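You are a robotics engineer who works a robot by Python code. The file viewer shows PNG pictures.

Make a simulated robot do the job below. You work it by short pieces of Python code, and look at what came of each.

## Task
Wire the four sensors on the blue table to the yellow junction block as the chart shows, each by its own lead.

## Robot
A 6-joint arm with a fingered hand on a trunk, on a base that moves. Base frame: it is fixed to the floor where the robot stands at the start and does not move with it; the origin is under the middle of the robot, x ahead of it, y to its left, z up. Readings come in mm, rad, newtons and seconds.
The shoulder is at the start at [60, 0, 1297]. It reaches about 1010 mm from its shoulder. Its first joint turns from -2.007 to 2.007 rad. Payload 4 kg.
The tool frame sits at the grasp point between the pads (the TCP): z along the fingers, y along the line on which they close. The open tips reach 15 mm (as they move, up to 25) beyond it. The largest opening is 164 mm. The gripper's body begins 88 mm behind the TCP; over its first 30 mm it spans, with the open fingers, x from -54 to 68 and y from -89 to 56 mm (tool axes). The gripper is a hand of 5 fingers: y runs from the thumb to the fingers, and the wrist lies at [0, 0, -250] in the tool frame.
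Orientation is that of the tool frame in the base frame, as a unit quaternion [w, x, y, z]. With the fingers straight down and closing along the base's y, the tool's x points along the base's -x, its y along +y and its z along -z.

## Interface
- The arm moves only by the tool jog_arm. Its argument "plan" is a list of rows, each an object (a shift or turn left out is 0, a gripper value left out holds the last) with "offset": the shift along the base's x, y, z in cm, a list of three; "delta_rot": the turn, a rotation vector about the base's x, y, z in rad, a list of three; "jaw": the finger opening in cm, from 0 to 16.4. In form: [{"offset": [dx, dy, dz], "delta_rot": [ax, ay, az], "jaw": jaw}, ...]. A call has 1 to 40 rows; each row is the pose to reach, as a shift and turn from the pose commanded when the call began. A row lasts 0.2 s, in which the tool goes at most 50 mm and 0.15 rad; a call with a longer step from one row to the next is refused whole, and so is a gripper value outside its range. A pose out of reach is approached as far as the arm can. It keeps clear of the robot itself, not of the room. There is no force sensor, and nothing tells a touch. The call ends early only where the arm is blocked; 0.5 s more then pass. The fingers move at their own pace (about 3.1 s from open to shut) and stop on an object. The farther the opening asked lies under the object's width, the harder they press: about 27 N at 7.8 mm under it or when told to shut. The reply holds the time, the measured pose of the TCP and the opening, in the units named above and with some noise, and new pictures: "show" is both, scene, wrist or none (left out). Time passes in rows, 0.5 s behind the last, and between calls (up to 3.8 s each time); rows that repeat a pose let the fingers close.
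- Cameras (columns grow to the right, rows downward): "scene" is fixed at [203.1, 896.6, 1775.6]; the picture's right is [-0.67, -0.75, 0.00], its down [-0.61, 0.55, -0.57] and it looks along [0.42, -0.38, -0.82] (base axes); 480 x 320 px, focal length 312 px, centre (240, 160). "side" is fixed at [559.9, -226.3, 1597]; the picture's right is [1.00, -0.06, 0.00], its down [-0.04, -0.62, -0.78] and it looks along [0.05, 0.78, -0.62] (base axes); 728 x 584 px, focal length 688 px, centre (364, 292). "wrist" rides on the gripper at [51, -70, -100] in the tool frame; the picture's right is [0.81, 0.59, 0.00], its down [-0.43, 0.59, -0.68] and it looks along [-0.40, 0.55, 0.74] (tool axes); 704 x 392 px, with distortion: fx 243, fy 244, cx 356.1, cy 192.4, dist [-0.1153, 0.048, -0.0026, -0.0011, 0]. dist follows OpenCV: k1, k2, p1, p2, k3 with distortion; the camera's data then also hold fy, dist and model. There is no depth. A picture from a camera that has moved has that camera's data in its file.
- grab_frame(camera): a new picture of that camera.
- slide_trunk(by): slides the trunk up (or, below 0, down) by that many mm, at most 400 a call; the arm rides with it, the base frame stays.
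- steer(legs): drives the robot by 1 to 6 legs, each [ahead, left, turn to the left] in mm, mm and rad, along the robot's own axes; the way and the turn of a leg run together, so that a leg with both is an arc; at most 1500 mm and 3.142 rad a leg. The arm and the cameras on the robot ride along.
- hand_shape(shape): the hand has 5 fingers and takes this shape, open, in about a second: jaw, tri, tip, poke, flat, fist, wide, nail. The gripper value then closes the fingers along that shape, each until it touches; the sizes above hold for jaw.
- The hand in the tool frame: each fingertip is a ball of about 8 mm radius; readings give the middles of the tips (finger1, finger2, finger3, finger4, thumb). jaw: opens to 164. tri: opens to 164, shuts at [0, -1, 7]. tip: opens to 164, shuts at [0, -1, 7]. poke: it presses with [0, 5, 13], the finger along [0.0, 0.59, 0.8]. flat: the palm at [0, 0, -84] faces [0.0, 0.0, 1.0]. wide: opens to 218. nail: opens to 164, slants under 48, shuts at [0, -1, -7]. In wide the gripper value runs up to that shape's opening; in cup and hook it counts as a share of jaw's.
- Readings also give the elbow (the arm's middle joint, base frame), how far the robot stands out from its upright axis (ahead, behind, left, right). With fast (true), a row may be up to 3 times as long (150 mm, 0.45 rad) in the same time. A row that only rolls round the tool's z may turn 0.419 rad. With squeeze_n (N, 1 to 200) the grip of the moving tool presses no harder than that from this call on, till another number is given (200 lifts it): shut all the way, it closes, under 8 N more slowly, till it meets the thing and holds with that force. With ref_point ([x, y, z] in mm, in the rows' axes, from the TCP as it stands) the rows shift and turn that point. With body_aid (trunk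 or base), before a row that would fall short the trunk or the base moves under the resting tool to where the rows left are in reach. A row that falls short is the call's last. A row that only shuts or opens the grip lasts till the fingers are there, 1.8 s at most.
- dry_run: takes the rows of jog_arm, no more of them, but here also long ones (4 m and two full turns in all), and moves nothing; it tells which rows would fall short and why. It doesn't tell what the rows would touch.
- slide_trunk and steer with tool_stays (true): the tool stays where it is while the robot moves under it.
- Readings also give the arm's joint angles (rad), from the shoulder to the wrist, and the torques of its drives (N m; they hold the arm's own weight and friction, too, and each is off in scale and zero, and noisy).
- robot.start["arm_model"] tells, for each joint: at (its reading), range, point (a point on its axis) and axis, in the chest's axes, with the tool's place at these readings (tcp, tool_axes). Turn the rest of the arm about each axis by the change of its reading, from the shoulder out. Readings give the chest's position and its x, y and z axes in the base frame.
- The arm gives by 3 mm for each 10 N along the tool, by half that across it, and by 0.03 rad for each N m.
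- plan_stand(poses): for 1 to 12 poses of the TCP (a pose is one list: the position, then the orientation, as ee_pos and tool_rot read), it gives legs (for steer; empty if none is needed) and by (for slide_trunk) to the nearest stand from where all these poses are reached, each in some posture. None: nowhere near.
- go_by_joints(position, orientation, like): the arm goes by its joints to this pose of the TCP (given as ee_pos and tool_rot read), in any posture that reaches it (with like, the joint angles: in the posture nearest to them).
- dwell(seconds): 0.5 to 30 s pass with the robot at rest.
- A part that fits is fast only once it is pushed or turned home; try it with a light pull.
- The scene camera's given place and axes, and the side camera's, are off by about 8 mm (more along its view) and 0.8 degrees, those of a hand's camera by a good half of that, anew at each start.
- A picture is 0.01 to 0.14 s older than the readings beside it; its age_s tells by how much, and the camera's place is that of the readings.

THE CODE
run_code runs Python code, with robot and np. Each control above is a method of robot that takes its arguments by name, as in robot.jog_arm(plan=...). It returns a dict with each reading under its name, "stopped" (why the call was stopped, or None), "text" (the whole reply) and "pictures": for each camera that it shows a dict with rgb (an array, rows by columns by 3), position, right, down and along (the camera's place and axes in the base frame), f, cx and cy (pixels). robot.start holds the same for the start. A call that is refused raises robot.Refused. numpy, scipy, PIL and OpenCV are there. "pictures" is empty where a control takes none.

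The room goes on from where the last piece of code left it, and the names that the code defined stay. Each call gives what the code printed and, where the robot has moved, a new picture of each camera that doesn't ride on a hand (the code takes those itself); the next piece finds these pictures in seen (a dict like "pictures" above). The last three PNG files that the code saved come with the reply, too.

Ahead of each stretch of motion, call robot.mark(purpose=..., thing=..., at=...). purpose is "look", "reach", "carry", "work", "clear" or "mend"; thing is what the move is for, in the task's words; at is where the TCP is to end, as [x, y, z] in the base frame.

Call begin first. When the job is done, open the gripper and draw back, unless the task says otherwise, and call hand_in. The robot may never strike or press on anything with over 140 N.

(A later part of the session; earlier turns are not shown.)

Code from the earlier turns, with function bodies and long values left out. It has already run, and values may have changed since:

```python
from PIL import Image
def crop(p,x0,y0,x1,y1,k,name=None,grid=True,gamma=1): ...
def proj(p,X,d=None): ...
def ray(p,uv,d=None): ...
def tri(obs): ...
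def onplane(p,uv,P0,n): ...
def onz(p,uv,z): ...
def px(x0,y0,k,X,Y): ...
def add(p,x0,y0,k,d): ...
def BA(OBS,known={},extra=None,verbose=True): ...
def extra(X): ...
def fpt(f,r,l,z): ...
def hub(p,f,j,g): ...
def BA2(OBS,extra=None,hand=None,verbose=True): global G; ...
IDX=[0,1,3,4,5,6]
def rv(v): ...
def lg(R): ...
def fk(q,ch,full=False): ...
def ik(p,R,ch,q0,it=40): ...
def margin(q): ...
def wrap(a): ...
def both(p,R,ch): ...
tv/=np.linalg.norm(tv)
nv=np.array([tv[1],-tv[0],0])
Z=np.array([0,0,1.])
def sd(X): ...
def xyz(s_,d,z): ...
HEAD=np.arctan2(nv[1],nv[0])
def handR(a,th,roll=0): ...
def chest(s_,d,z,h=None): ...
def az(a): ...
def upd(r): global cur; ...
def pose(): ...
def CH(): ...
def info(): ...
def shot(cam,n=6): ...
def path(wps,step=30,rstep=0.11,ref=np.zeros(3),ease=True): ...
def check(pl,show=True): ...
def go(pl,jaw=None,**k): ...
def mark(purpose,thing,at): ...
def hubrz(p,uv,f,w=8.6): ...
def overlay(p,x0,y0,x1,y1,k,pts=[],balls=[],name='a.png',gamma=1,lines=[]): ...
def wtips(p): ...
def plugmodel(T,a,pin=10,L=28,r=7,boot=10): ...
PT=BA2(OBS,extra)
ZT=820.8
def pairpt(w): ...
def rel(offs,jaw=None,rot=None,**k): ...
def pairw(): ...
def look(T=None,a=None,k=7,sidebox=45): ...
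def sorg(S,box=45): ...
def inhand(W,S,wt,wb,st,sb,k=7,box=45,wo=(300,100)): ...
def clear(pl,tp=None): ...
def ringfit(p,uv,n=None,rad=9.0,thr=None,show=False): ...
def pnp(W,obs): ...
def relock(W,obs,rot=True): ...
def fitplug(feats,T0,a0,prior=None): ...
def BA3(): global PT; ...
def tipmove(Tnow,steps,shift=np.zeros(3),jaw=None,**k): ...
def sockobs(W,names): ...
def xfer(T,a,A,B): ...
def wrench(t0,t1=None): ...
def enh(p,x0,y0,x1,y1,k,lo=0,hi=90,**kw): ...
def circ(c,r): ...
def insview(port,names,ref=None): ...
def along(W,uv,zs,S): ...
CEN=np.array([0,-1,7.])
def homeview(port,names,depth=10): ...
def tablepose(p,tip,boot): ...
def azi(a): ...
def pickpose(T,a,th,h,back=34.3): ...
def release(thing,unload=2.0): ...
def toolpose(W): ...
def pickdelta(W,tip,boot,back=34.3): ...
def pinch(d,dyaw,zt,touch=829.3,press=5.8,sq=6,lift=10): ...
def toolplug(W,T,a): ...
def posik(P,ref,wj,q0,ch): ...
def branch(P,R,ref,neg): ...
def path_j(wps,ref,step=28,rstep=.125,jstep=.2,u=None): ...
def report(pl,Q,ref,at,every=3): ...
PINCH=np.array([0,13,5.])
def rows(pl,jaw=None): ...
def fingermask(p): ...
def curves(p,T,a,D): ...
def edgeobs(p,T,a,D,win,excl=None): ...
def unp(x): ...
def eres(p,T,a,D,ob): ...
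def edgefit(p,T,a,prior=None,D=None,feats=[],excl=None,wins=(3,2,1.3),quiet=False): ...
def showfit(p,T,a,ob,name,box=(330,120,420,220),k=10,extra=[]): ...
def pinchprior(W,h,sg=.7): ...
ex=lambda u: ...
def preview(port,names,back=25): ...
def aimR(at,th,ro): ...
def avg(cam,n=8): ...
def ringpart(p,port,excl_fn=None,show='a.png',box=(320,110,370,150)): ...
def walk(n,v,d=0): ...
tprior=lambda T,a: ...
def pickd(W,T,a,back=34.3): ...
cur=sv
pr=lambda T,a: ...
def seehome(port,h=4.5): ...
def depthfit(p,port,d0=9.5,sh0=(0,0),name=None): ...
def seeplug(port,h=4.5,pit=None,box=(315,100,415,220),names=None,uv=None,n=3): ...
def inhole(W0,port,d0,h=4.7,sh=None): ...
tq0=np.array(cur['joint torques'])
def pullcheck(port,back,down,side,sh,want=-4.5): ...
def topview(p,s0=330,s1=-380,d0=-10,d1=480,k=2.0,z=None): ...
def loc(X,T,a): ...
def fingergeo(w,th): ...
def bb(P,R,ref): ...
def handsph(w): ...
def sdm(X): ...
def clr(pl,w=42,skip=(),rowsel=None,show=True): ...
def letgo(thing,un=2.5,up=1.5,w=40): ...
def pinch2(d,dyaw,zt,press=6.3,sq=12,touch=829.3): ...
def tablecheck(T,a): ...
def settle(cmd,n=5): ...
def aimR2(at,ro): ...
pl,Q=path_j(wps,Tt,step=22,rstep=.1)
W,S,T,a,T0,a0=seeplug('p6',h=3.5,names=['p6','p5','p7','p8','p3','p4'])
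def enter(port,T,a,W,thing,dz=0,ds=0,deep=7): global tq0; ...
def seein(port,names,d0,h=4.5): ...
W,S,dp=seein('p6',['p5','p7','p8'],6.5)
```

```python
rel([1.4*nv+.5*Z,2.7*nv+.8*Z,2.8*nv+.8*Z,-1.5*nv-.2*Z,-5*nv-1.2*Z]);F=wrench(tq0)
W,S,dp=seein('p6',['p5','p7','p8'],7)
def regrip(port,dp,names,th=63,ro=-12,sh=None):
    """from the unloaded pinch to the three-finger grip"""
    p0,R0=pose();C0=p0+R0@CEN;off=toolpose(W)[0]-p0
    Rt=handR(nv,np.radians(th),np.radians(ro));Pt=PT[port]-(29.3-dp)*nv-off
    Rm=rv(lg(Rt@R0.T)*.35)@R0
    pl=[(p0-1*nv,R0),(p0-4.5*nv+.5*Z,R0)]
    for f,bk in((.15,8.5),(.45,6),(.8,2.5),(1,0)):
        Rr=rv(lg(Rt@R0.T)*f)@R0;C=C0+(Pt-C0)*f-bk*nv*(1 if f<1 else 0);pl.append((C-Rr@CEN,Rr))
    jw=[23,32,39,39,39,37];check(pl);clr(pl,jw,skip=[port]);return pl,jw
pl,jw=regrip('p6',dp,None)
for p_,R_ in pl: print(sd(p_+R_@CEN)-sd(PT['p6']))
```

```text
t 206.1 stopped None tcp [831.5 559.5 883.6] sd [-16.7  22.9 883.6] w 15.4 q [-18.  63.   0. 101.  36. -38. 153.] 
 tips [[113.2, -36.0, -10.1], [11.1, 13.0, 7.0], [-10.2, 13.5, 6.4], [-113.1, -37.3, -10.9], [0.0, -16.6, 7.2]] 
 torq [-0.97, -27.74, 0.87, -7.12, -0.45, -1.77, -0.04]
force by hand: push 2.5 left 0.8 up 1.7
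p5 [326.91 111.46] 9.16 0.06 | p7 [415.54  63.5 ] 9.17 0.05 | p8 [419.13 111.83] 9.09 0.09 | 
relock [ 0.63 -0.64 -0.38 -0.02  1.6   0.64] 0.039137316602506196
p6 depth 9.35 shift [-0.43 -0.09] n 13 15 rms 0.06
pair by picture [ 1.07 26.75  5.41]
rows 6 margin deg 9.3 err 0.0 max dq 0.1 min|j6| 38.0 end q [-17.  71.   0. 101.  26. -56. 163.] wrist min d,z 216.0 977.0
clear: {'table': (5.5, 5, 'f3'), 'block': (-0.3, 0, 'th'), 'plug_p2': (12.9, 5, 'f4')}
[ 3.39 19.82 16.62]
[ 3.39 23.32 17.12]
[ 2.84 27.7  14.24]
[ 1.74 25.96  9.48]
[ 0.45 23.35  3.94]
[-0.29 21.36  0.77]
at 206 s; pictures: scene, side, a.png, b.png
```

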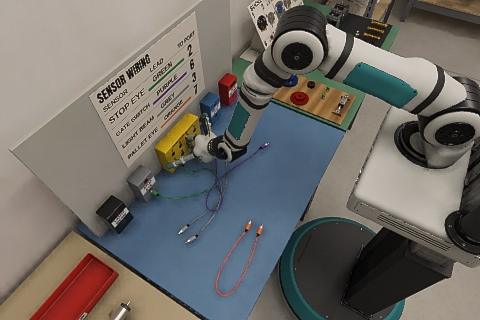

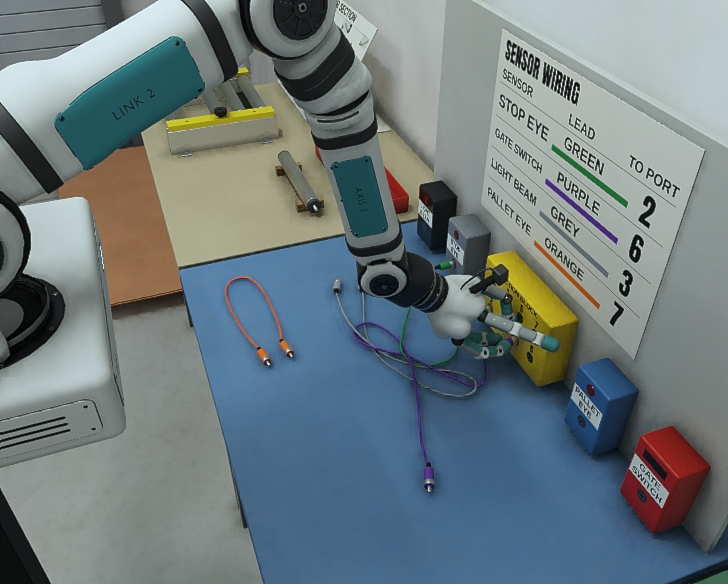

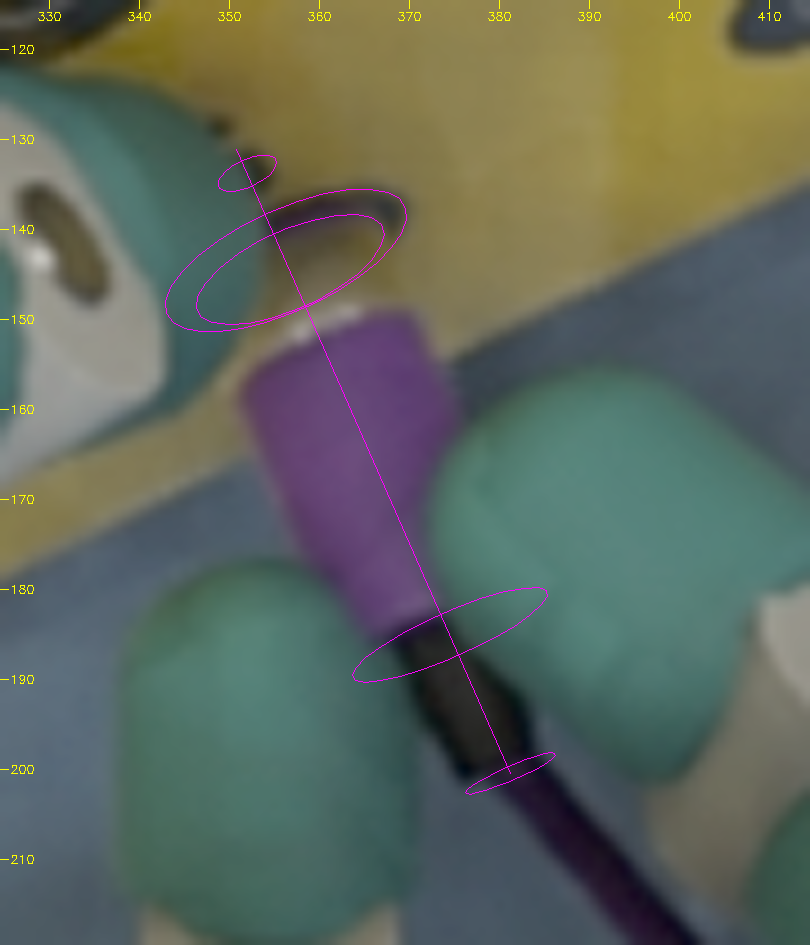

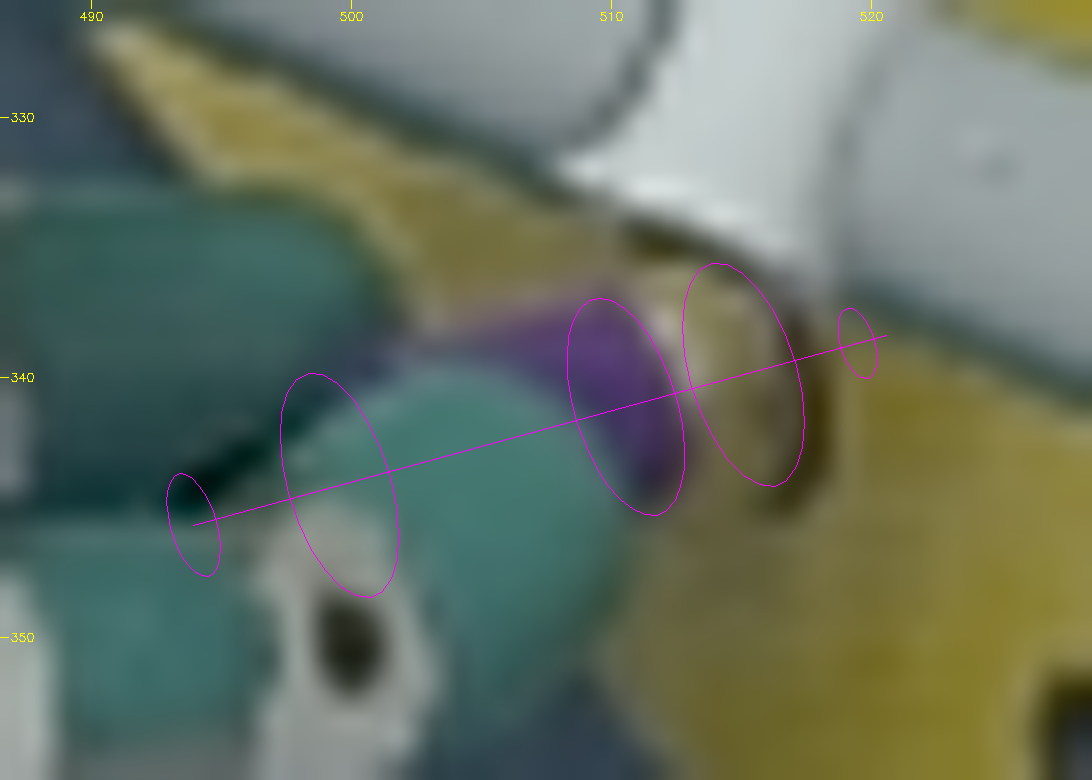

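```python
pl0,jw0=pl,jw
mark('work','purple lead plug into port 6',pl[-1][0])
go(pl[:3],jaw=jw[:3],squeeze_n=1)
W,S,dp=seein('p6',['p5','p7','p8'],9.4)
```

```text
t 207.3 stopped None tcp [822.3 556.5 881.6] sd [-16.89  32.58 881.6 ] w 46.3 q [-18.  64.   0. 103.  34. -43. 156.] 
 tips [[113.2, -36.0, -10.1], [9.9, 24.6, 2.8], [-13.8, 20.2, 1.6], [-113.1, -37.3, -10.9], [-0.4, -29.4, 6.7]] 
 torq [-0.6, -24.94, 0.88, -5.37, -0.05, -1.02, -0.12]
 miss [-0.76  0.2   0.58] [ 0.03 -0.43  0.35]
p5 [318.02  92.01] 9.16 0.06 | p7 [404.63  44.45] 9.16 0.05 | p8 [412.66 100.14] 9.07 0.06 | 
relock [ 0.61 -0.47 -0.96 -0.58  2.33 -0.02] 0.04704714619354888
p6 depth 11.37 shift [ 0.36 -0.12] n 21 13 rms 0.19
pair by picture [ 1.95 44.67 -1.7 ]
at 208 s; pictures: scene, side, a.png, b.png
```

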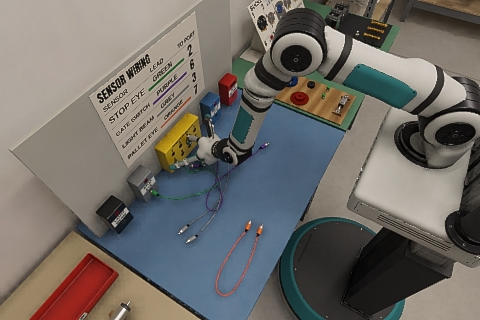

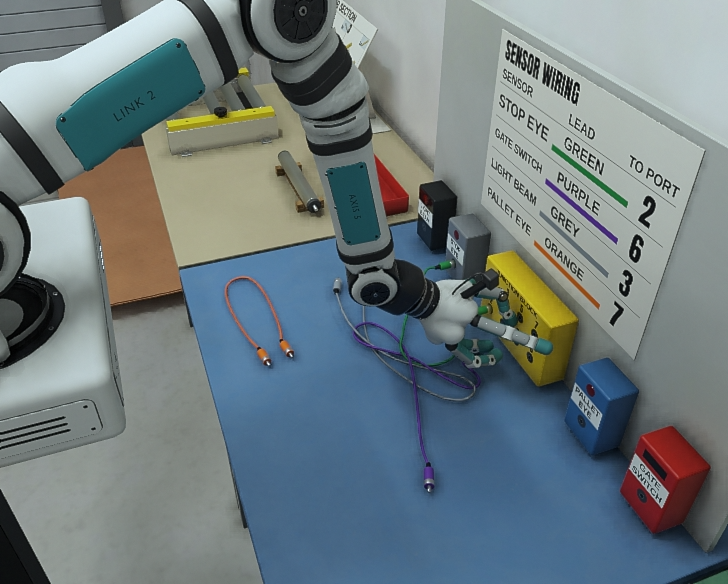

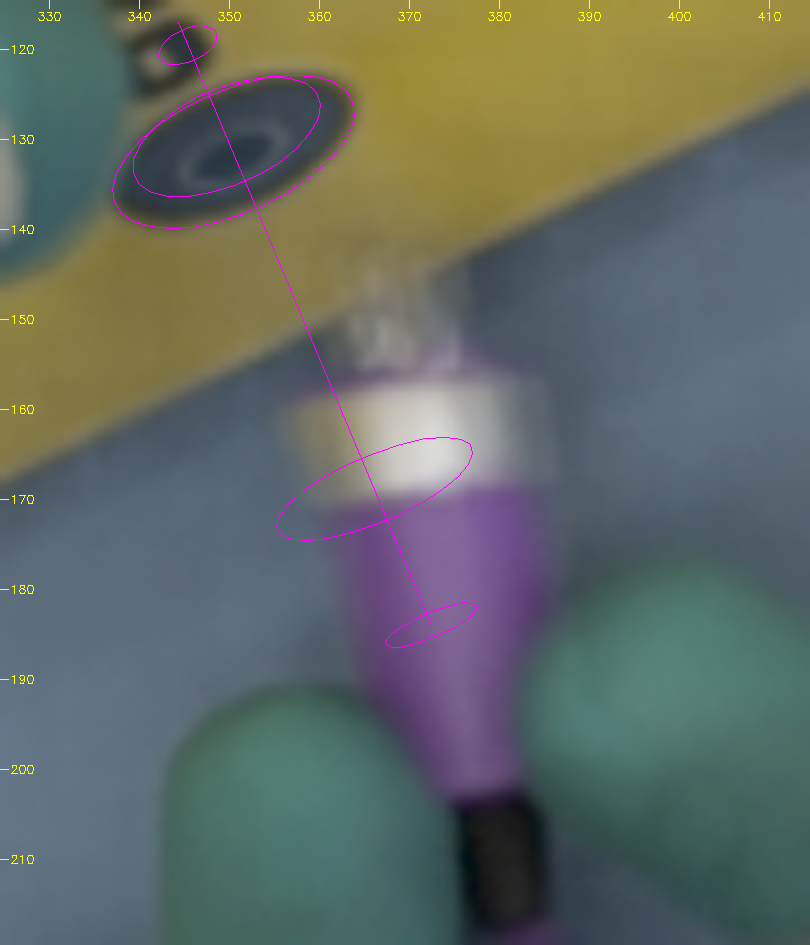

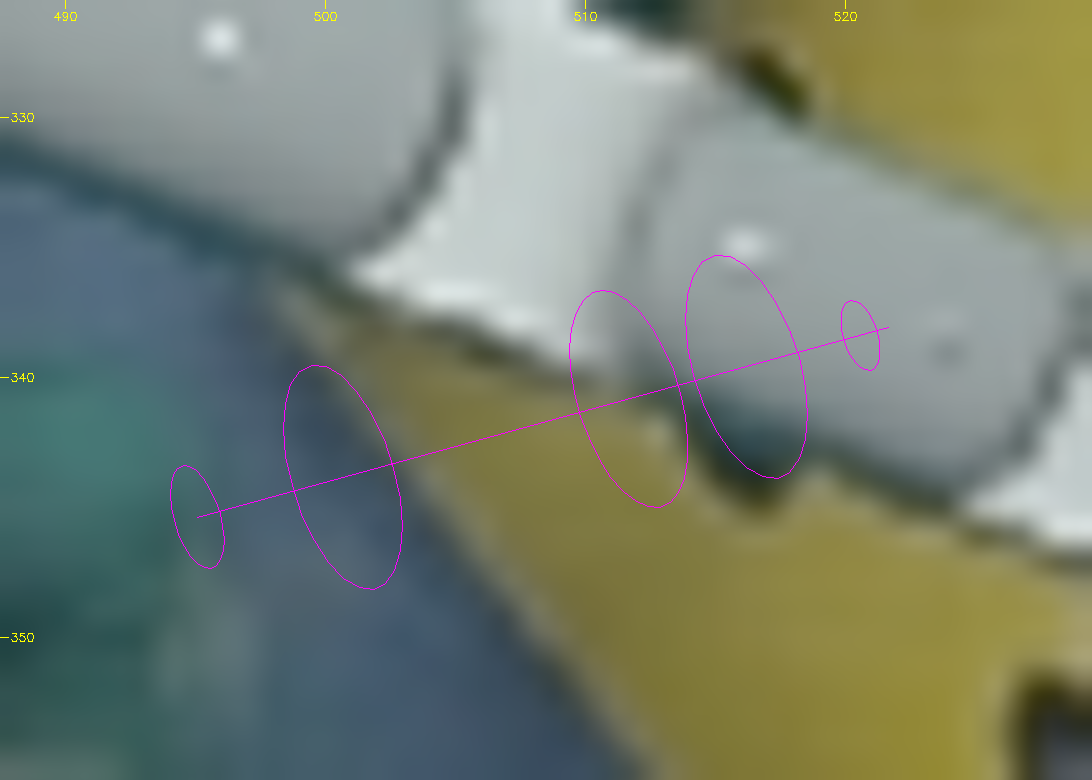

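```python
upd(robot.dwell(seconds=0.5));info();print(cur['text'][:200])
W0=shot('wrist',4);S=shot('side',6)
crop(W0,320,110,460,260,7,name='a.png',gamma=.6)
crop(S,440,320,530,410,12,name='b.png',gamma=.7);
```

```text
t 208.9 stopped None tcp [822.6 556.2 881.2] sd [-17.26  32.38 881.2 ] w 38.7 q [-18.  64.   0. 103.  34. -43. 156.] 
 tips [[113.2, -36.0, -10.1], [16.2, 21.6, 6.9], [-16.0, 22.3, 7.5], [-113.1, -37.3, -10.9], [-0.1, -28.2, 6.6]] 
 torq [-1.01, -25.14, 0.82, -5.23, -0.17, -1.11, -0.07]
time_s: 208.9
ee_pos: [822.6, 556.2, 881.2]
tool_rot: [-0.297, 0.744, -0.494, 0.339]
width: 38.7
shape: tri
fingertips: [[113.2, -36.0, -10.1], [16.2, 21.6, 6.9], [-16.0, 22.3, 7.5], [-113.1, -37.3, -
at 209 s; pictures: scene, side, a.png, b.png
```

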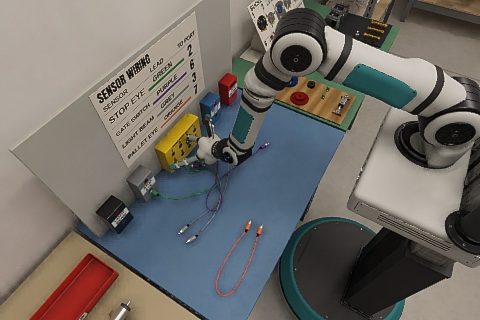

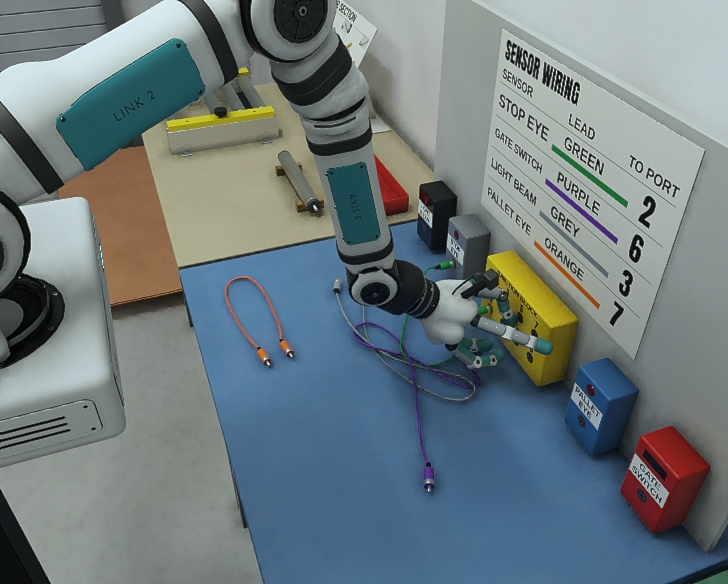

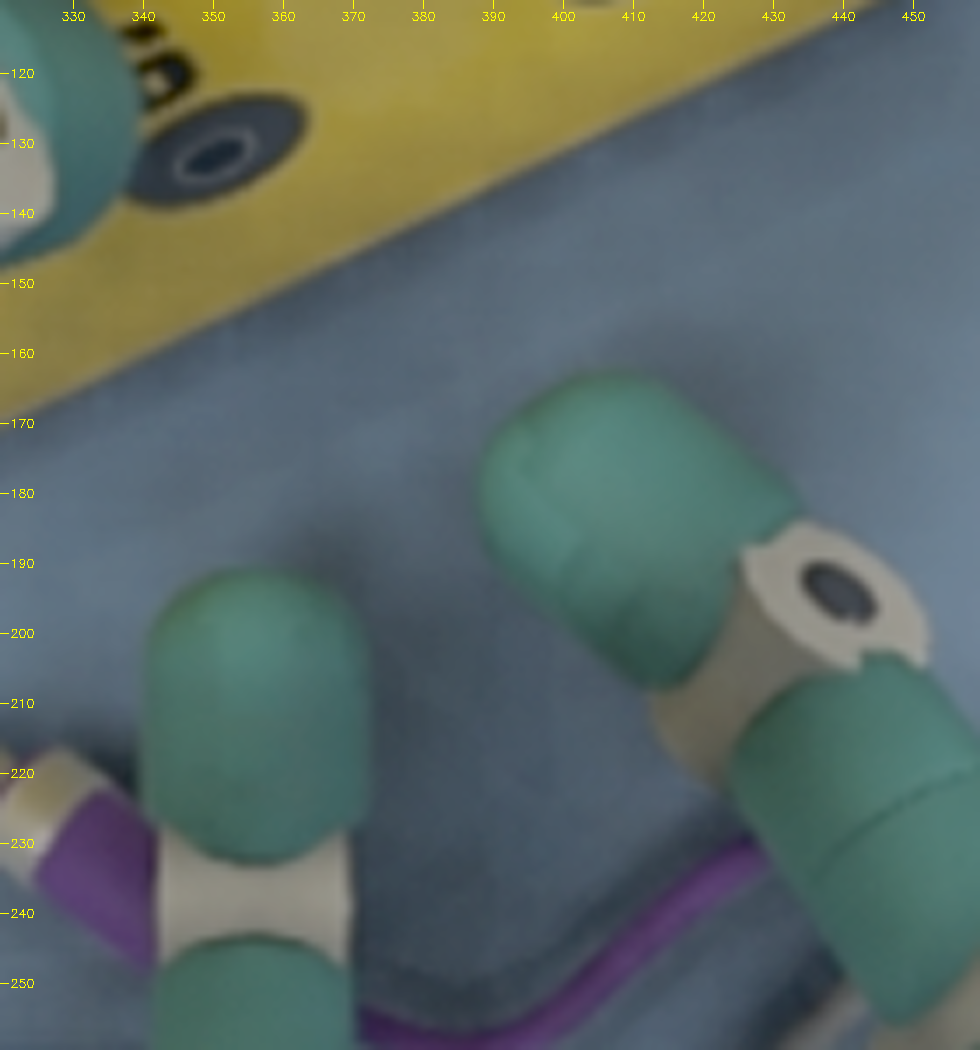

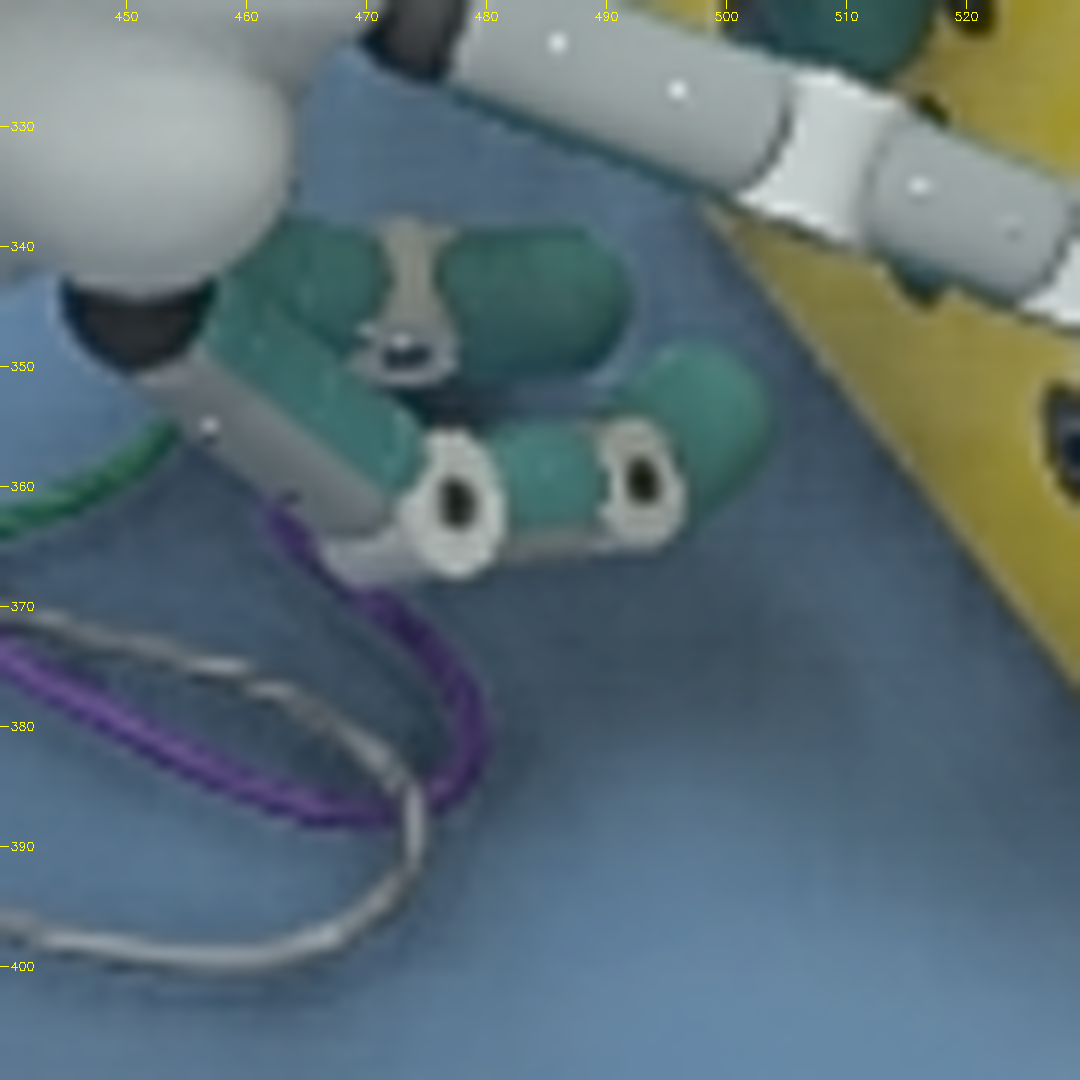

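```python
overlay(W0,280,180,420,290,9,name='a.png',gamma=.6)
C=shot('scene',10);crop(C,160,120,260,200,11,name='b.png',gamma=.8)
for uv in [(329.5,228.3),(322,221.5),(372,255.5),(387,258.5),(400,253),(427,232)]: print(uv,sd(onz(W0,np.array(uv),ZT+(10 if uv[0]<340 else 2.5))))
Image.fromarray(topview(S,s0=200,s1=-260,d1=330,k=2.6)).save('c.png')
```

```text
(329.5, 228.3) [ 27.13  43.22 830.8 ]
(322, 221.5) [ 31.04  36.13 830.8 ]
(372, 255.5) [  5.87  73.22 823.3 ]
(387, 258.5) [ -3.76  79.11 823.3 ]
(400, 253) [-14.06  78.84 823.3 ]
(427, 232) [-37.46  72.32 823.3 ]
at 209 s; pictures: a.png, b.png, c.png
```

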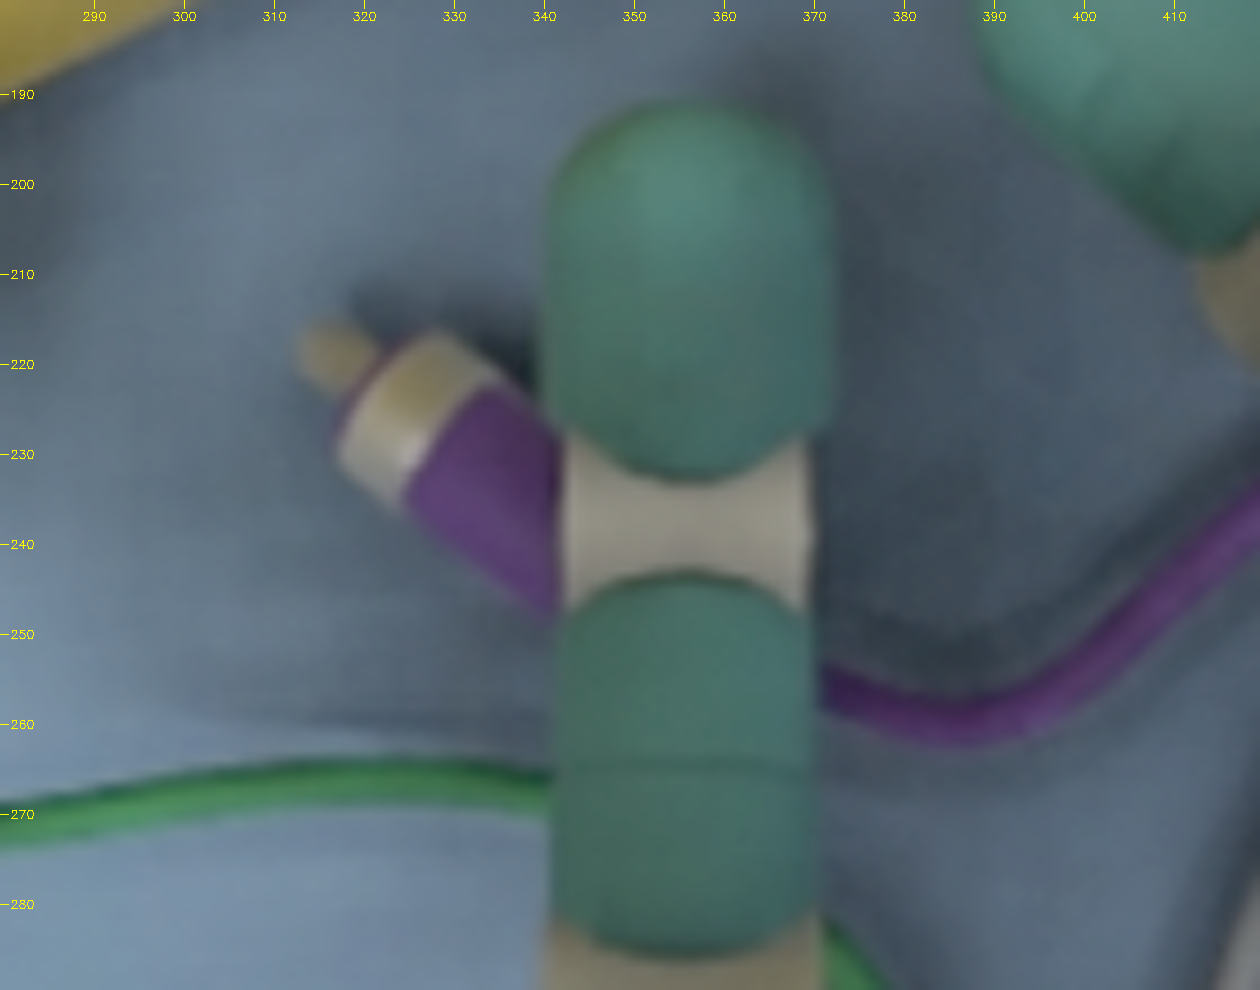

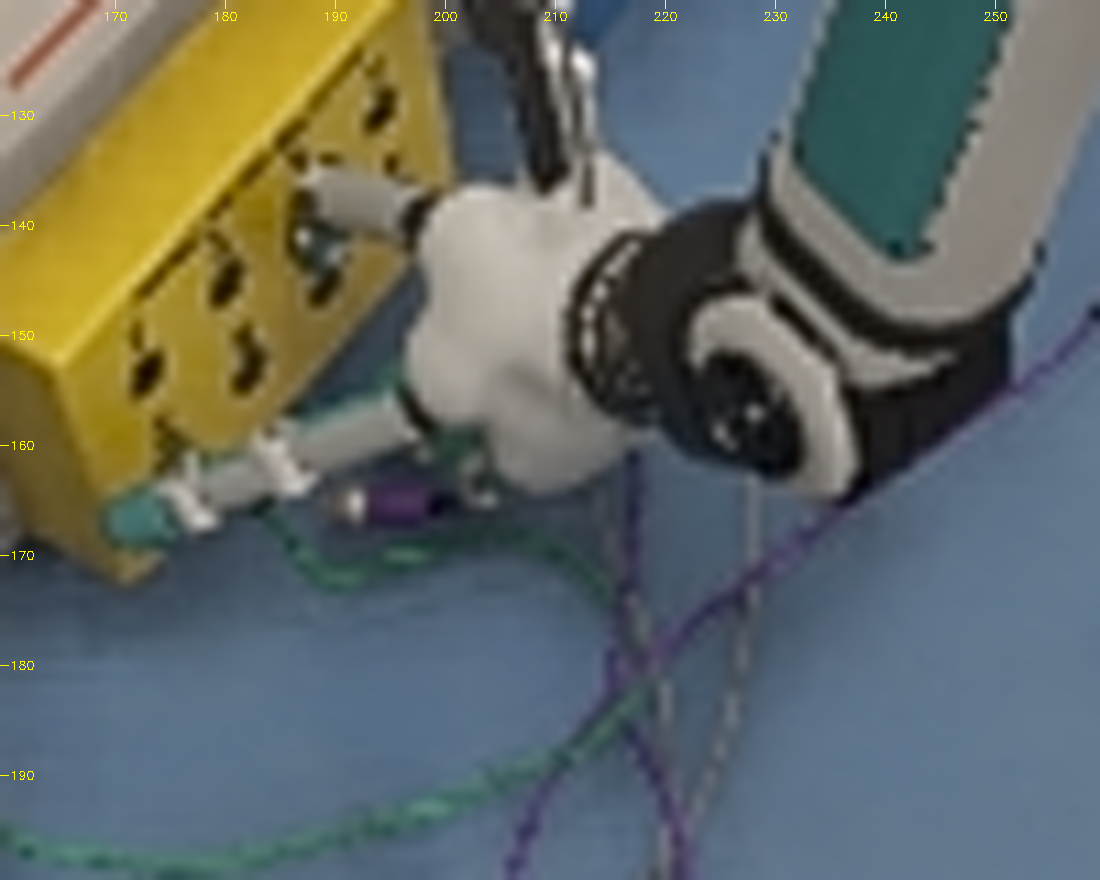

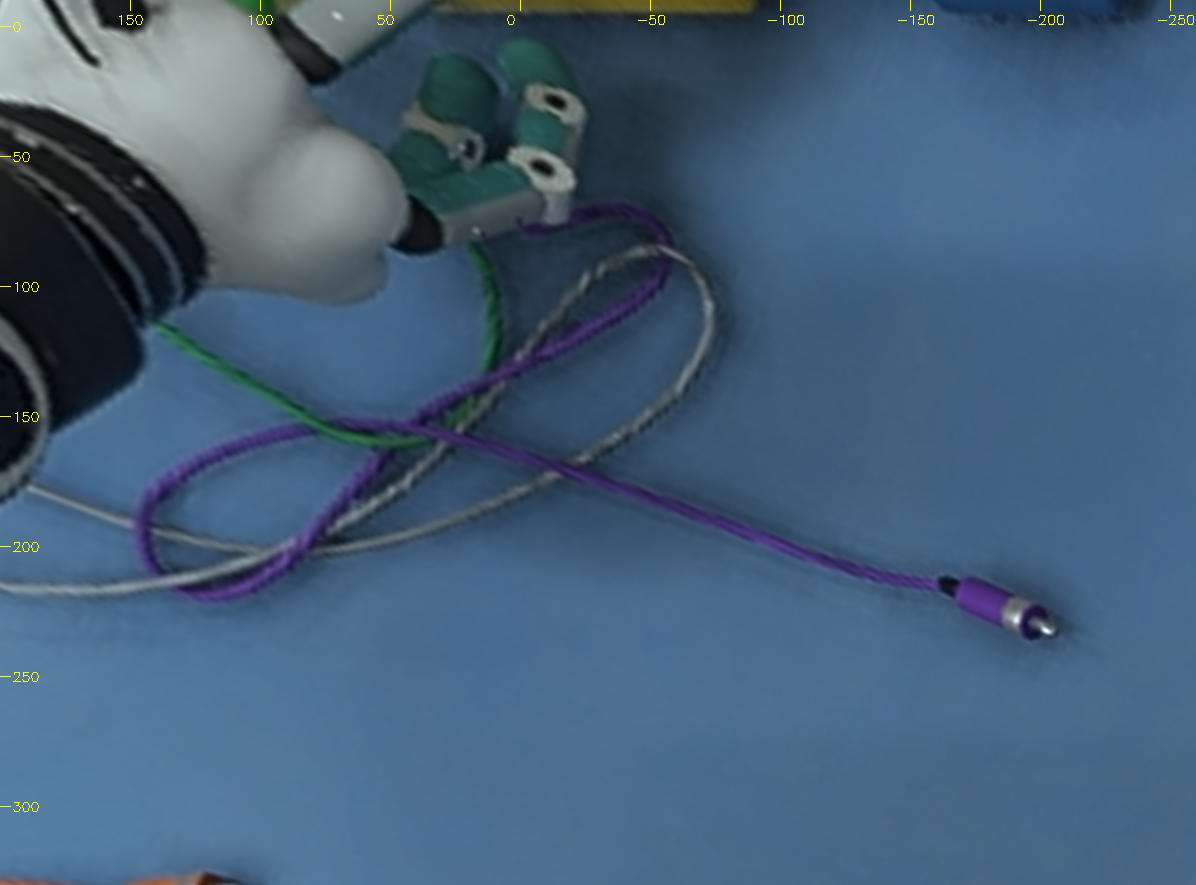

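```python
Wl=relock(W0,sockobs(W0,['p5','p7','p8','p6']))
T=onz(Wl,np.array([313.2,216.3]),ZT+6.8);a=rv(Z*np.radians(36))@nv
T,a,ob=edgefit(Wl,T,a,prior=tprior,wins=(4,3,2,1.3),excl=lambda u:340<u[0]<372)
showfit(Wl,T,a,ob,'a.png',box=(295,195,395,275),k=11);print(sd(T-34*a),sd(T-48*a),sd(toolpose(Wl)[0])-sd(pose()[0]))
for uv in [(280,271),(300,268),(320,266),(340,268),(375,285)]: print('green',sd(onz(Wl,np.array(uv),ZT+2.2)))
```

```text
p5 [317.76  91.95] 9.14 0.05 | p7 [404.28  44.4 ] 9.15 0.05 | p8 [412.41 100.11] 9.06 0.06 | p6 [350.54 131.35] 8.89 0.1 | 
relock [ 0.49 -0.81 -0.74  1.01  2.64  1.56] 0.1470247619072893
fit: tip [ 36.73  28.91 827.61] yaw 32.3 pitch -0.0 n 27 rms 0.2 sig [0.37 0.31 0.1 ] [1.03 0.17]
[ 18.57  57.66 827.61] [ 11.1   69.49 827.62] [ 0.26 -1.27 -0.23]
green [ 83.53  58.9  823.  ]
green [ 64.76  62.53 823.  ]
green [ 47.42  66.73 823.  ]
green [ 32.17  73.58 823.  ]
green [ 11.05  93.89 823.  ]
at 209 s; pictures: a.png
```

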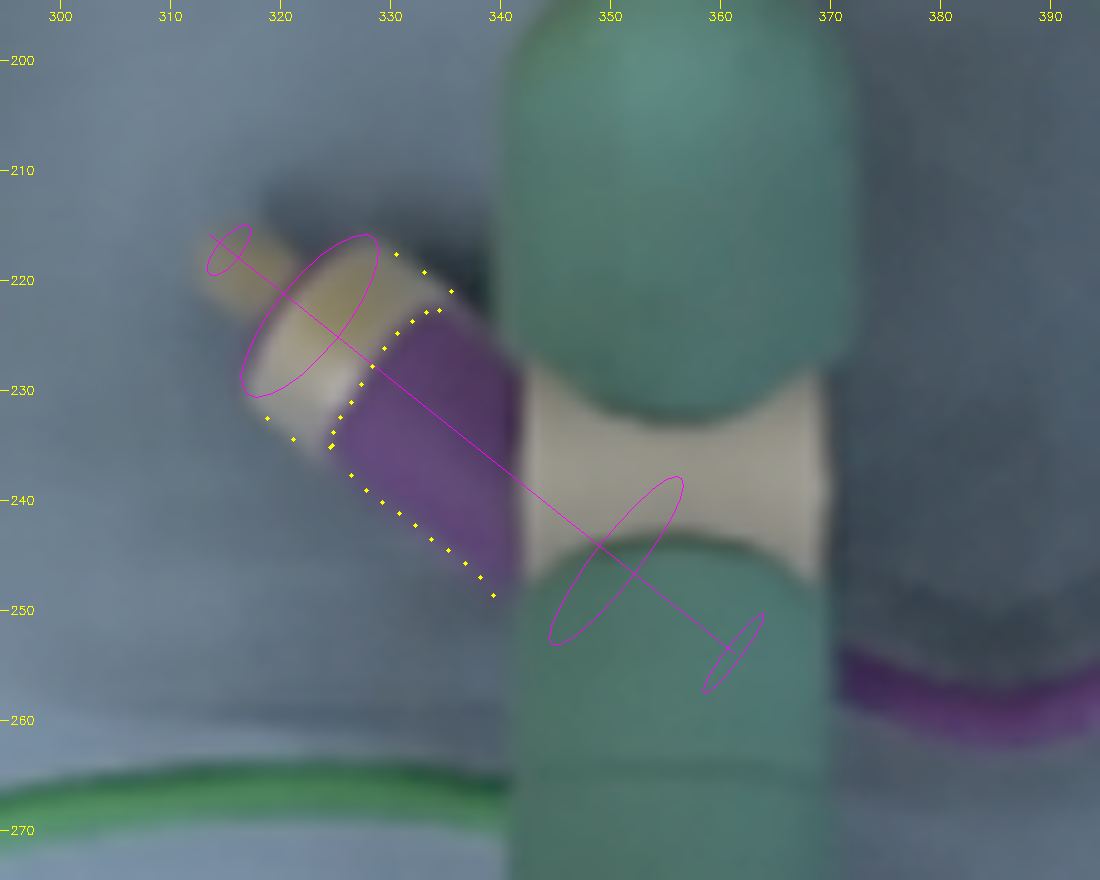

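```python
off=toolpose(Wl)[0]-pose()[0];ah=rv(Z*np.radians(5))@nv;Rg=handR(ah,np.radians(51));lf=np.cross(Z,ah)
Pc=T-21*a-off+.5*lf;Pc[2]=832
ref=pairpt(48)
pl=path([(Pc+16*Z,Rg)],step=14,rstep=.09,ref=ref)
pl+=[(Pc+o-Rg@ref,Rg) for o in(9*Z,3*Z,.3*Z-1.5*lf,-5*lf,-8.5*lf,-11*lf)]
check(pl);clr(pl,48)
```

```text
rows 11 margin deg -4.4 err 0.0 max dq 0.09 min|j6| 39.0 end q [-16.  66.   0. 102.  14. -40. 176.] wrist min d,z 229.0 1014.0
clear: {'table': (2.2, 10, 'f2'), 'block': (1.6, 0, 'th'), 'plug_p2': (15.5, 4, 'f3')}
at 209 s; pictures: none, as the robot has not moved
```

```python
import inspect
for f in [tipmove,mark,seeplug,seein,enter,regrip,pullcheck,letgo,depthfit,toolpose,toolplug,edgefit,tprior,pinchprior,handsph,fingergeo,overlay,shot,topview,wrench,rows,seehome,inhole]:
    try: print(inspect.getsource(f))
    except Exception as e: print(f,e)
print(PINCH,CEN,HEAD,nv,tv,IDX)
W,S=look(T,a)
info()
```

```text
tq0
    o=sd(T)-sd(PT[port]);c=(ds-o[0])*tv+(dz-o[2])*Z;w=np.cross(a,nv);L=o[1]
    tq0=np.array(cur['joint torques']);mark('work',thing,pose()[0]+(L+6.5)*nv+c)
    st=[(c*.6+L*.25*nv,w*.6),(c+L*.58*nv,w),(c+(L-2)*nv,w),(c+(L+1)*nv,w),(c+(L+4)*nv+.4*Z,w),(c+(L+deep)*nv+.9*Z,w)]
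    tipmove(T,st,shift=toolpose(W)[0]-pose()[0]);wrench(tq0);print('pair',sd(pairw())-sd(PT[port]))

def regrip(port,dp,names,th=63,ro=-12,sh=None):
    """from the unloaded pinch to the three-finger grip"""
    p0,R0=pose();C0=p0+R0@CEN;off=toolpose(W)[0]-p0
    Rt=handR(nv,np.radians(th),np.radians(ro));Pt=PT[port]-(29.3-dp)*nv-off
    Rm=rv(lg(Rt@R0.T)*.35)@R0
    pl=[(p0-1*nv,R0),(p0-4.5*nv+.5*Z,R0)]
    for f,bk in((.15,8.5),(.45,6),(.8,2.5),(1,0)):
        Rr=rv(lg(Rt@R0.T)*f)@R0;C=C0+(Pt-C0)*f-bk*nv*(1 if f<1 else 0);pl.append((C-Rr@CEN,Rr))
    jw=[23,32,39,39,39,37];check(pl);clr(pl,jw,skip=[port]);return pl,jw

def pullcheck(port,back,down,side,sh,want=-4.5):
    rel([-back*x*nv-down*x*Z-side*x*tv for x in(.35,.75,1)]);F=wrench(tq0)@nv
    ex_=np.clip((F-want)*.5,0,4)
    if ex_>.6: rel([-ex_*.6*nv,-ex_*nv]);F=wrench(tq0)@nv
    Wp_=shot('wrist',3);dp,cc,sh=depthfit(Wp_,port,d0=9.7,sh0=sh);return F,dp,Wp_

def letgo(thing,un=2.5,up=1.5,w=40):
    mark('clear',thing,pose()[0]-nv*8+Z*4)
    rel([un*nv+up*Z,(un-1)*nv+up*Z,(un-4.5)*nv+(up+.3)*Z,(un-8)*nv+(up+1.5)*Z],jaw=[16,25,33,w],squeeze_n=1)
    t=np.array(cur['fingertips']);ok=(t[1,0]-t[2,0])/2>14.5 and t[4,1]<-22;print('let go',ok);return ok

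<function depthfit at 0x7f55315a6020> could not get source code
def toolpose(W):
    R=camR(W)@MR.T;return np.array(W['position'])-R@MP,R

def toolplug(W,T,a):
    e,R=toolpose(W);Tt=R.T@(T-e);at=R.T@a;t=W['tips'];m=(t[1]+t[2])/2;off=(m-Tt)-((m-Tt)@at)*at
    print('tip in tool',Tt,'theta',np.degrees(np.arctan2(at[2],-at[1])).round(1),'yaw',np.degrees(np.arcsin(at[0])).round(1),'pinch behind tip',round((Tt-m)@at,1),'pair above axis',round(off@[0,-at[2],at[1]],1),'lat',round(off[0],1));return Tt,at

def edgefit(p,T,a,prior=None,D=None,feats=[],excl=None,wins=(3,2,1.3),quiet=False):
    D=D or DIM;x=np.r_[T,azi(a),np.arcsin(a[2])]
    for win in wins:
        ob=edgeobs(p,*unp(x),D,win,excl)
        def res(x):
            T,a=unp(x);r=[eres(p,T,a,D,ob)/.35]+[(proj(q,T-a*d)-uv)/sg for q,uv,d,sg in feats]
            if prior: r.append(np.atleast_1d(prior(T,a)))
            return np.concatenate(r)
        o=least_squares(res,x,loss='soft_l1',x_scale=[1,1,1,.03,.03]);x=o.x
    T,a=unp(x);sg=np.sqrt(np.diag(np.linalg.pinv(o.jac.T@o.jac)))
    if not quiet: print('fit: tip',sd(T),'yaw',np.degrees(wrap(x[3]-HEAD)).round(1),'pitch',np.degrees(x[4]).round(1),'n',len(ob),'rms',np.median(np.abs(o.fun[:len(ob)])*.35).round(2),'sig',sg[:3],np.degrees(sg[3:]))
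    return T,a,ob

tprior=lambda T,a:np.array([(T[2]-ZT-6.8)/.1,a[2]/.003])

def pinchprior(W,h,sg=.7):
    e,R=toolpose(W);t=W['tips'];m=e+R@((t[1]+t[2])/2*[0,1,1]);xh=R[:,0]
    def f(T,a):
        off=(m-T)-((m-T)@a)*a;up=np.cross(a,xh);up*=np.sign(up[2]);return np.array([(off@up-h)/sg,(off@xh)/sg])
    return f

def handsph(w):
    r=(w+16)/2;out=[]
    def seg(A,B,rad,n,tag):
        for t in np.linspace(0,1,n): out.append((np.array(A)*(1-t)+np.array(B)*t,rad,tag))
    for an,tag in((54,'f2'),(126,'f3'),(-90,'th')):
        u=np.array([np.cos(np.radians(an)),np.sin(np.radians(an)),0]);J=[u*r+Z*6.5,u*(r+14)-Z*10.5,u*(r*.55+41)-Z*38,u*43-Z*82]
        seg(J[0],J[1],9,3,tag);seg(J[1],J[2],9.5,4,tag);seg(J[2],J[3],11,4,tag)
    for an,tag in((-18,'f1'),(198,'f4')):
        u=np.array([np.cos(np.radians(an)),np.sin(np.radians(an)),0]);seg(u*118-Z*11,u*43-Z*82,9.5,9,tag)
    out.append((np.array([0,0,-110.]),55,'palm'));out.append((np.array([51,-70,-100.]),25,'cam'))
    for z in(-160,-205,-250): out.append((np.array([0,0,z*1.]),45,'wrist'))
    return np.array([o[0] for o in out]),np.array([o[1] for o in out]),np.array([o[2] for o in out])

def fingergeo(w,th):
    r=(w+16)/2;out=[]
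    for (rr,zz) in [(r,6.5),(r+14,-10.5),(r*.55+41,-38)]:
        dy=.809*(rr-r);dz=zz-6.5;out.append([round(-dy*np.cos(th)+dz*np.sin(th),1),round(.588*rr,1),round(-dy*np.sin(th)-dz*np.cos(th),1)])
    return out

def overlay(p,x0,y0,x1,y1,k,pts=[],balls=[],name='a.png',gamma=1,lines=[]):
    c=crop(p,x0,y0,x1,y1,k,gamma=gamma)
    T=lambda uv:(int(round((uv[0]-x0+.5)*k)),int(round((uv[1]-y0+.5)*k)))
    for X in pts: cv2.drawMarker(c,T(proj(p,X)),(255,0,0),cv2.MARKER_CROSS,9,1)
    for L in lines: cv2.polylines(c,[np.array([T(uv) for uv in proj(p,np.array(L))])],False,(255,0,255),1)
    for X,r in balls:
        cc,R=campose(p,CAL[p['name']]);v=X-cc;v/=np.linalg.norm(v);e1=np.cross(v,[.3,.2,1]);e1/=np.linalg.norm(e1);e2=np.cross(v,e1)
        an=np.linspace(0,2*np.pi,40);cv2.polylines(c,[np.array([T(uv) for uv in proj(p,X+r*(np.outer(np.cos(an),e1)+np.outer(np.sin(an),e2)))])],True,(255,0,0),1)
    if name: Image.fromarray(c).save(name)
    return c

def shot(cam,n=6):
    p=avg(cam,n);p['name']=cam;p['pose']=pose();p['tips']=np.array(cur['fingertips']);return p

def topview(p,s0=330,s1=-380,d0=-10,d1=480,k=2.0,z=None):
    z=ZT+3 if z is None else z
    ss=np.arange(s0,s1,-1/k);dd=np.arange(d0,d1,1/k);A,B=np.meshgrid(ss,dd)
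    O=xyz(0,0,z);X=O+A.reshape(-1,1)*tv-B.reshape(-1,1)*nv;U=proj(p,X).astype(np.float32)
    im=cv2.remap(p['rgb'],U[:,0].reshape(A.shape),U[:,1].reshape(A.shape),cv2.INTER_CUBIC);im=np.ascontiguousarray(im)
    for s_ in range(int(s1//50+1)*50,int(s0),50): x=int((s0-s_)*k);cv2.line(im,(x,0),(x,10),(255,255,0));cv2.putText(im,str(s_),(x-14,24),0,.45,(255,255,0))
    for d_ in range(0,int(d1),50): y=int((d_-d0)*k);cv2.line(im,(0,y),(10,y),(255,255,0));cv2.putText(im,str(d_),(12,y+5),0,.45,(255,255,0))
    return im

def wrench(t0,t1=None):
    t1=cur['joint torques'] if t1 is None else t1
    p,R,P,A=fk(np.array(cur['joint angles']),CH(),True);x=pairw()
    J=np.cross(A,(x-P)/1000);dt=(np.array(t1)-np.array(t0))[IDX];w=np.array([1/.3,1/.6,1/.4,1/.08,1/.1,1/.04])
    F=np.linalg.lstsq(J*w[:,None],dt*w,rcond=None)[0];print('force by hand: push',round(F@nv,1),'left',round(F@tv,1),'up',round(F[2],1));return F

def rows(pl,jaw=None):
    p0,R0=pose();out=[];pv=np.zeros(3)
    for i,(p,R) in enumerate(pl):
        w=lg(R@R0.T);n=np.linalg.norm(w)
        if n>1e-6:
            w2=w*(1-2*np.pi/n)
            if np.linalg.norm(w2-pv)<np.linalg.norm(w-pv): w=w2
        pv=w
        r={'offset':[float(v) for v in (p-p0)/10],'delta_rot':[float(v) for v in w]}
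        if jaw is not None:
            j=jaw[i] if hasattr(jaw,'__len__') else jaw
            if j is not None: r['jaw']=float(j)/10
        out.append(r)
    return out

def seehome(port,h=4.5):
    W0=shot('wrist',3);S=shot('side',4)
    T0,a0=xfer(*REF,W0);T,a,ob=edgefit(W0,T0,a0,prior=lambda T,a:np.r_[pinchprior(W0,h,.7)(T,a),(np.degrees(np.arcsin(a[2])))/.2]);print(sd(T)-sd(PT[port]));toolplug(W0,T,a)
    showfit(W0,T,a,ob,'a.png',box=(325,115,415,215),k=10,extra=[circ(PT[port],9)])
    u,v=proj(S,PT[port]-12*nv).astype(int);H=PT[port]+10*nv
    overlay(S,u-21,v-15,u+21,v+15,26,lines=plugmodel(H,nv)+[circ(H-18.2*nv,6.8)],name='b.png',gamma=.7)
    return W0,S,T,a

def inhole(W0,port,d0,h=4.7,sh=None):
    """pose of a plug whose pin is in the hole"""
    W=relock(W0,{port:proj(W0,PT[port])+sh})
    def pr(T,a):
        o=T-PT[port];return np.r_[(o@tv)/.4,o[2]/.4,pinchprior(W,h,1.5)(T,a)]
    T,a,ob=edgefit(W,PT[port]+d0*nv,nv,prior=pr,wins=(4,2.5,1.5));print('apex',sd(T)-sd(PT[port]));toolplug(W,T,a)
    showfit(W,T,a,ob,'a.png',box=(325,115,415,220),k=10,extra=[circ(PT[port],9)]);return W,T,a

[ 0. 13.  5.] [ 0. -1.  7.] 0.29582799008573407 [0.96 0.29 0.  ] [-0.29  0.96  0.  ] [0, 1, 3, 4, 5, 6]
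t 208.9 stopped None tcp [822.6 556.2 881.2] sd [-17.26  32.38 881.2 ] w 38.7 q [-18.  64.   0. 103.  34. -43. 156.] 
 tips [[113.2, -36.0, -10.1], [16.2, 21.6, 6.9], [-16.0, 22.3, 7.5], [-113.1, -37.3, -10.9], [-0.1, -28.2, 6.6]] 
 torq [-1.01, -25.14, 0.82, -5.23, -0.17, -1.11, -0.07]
at 209 s; pictures: a.png, b.png
```

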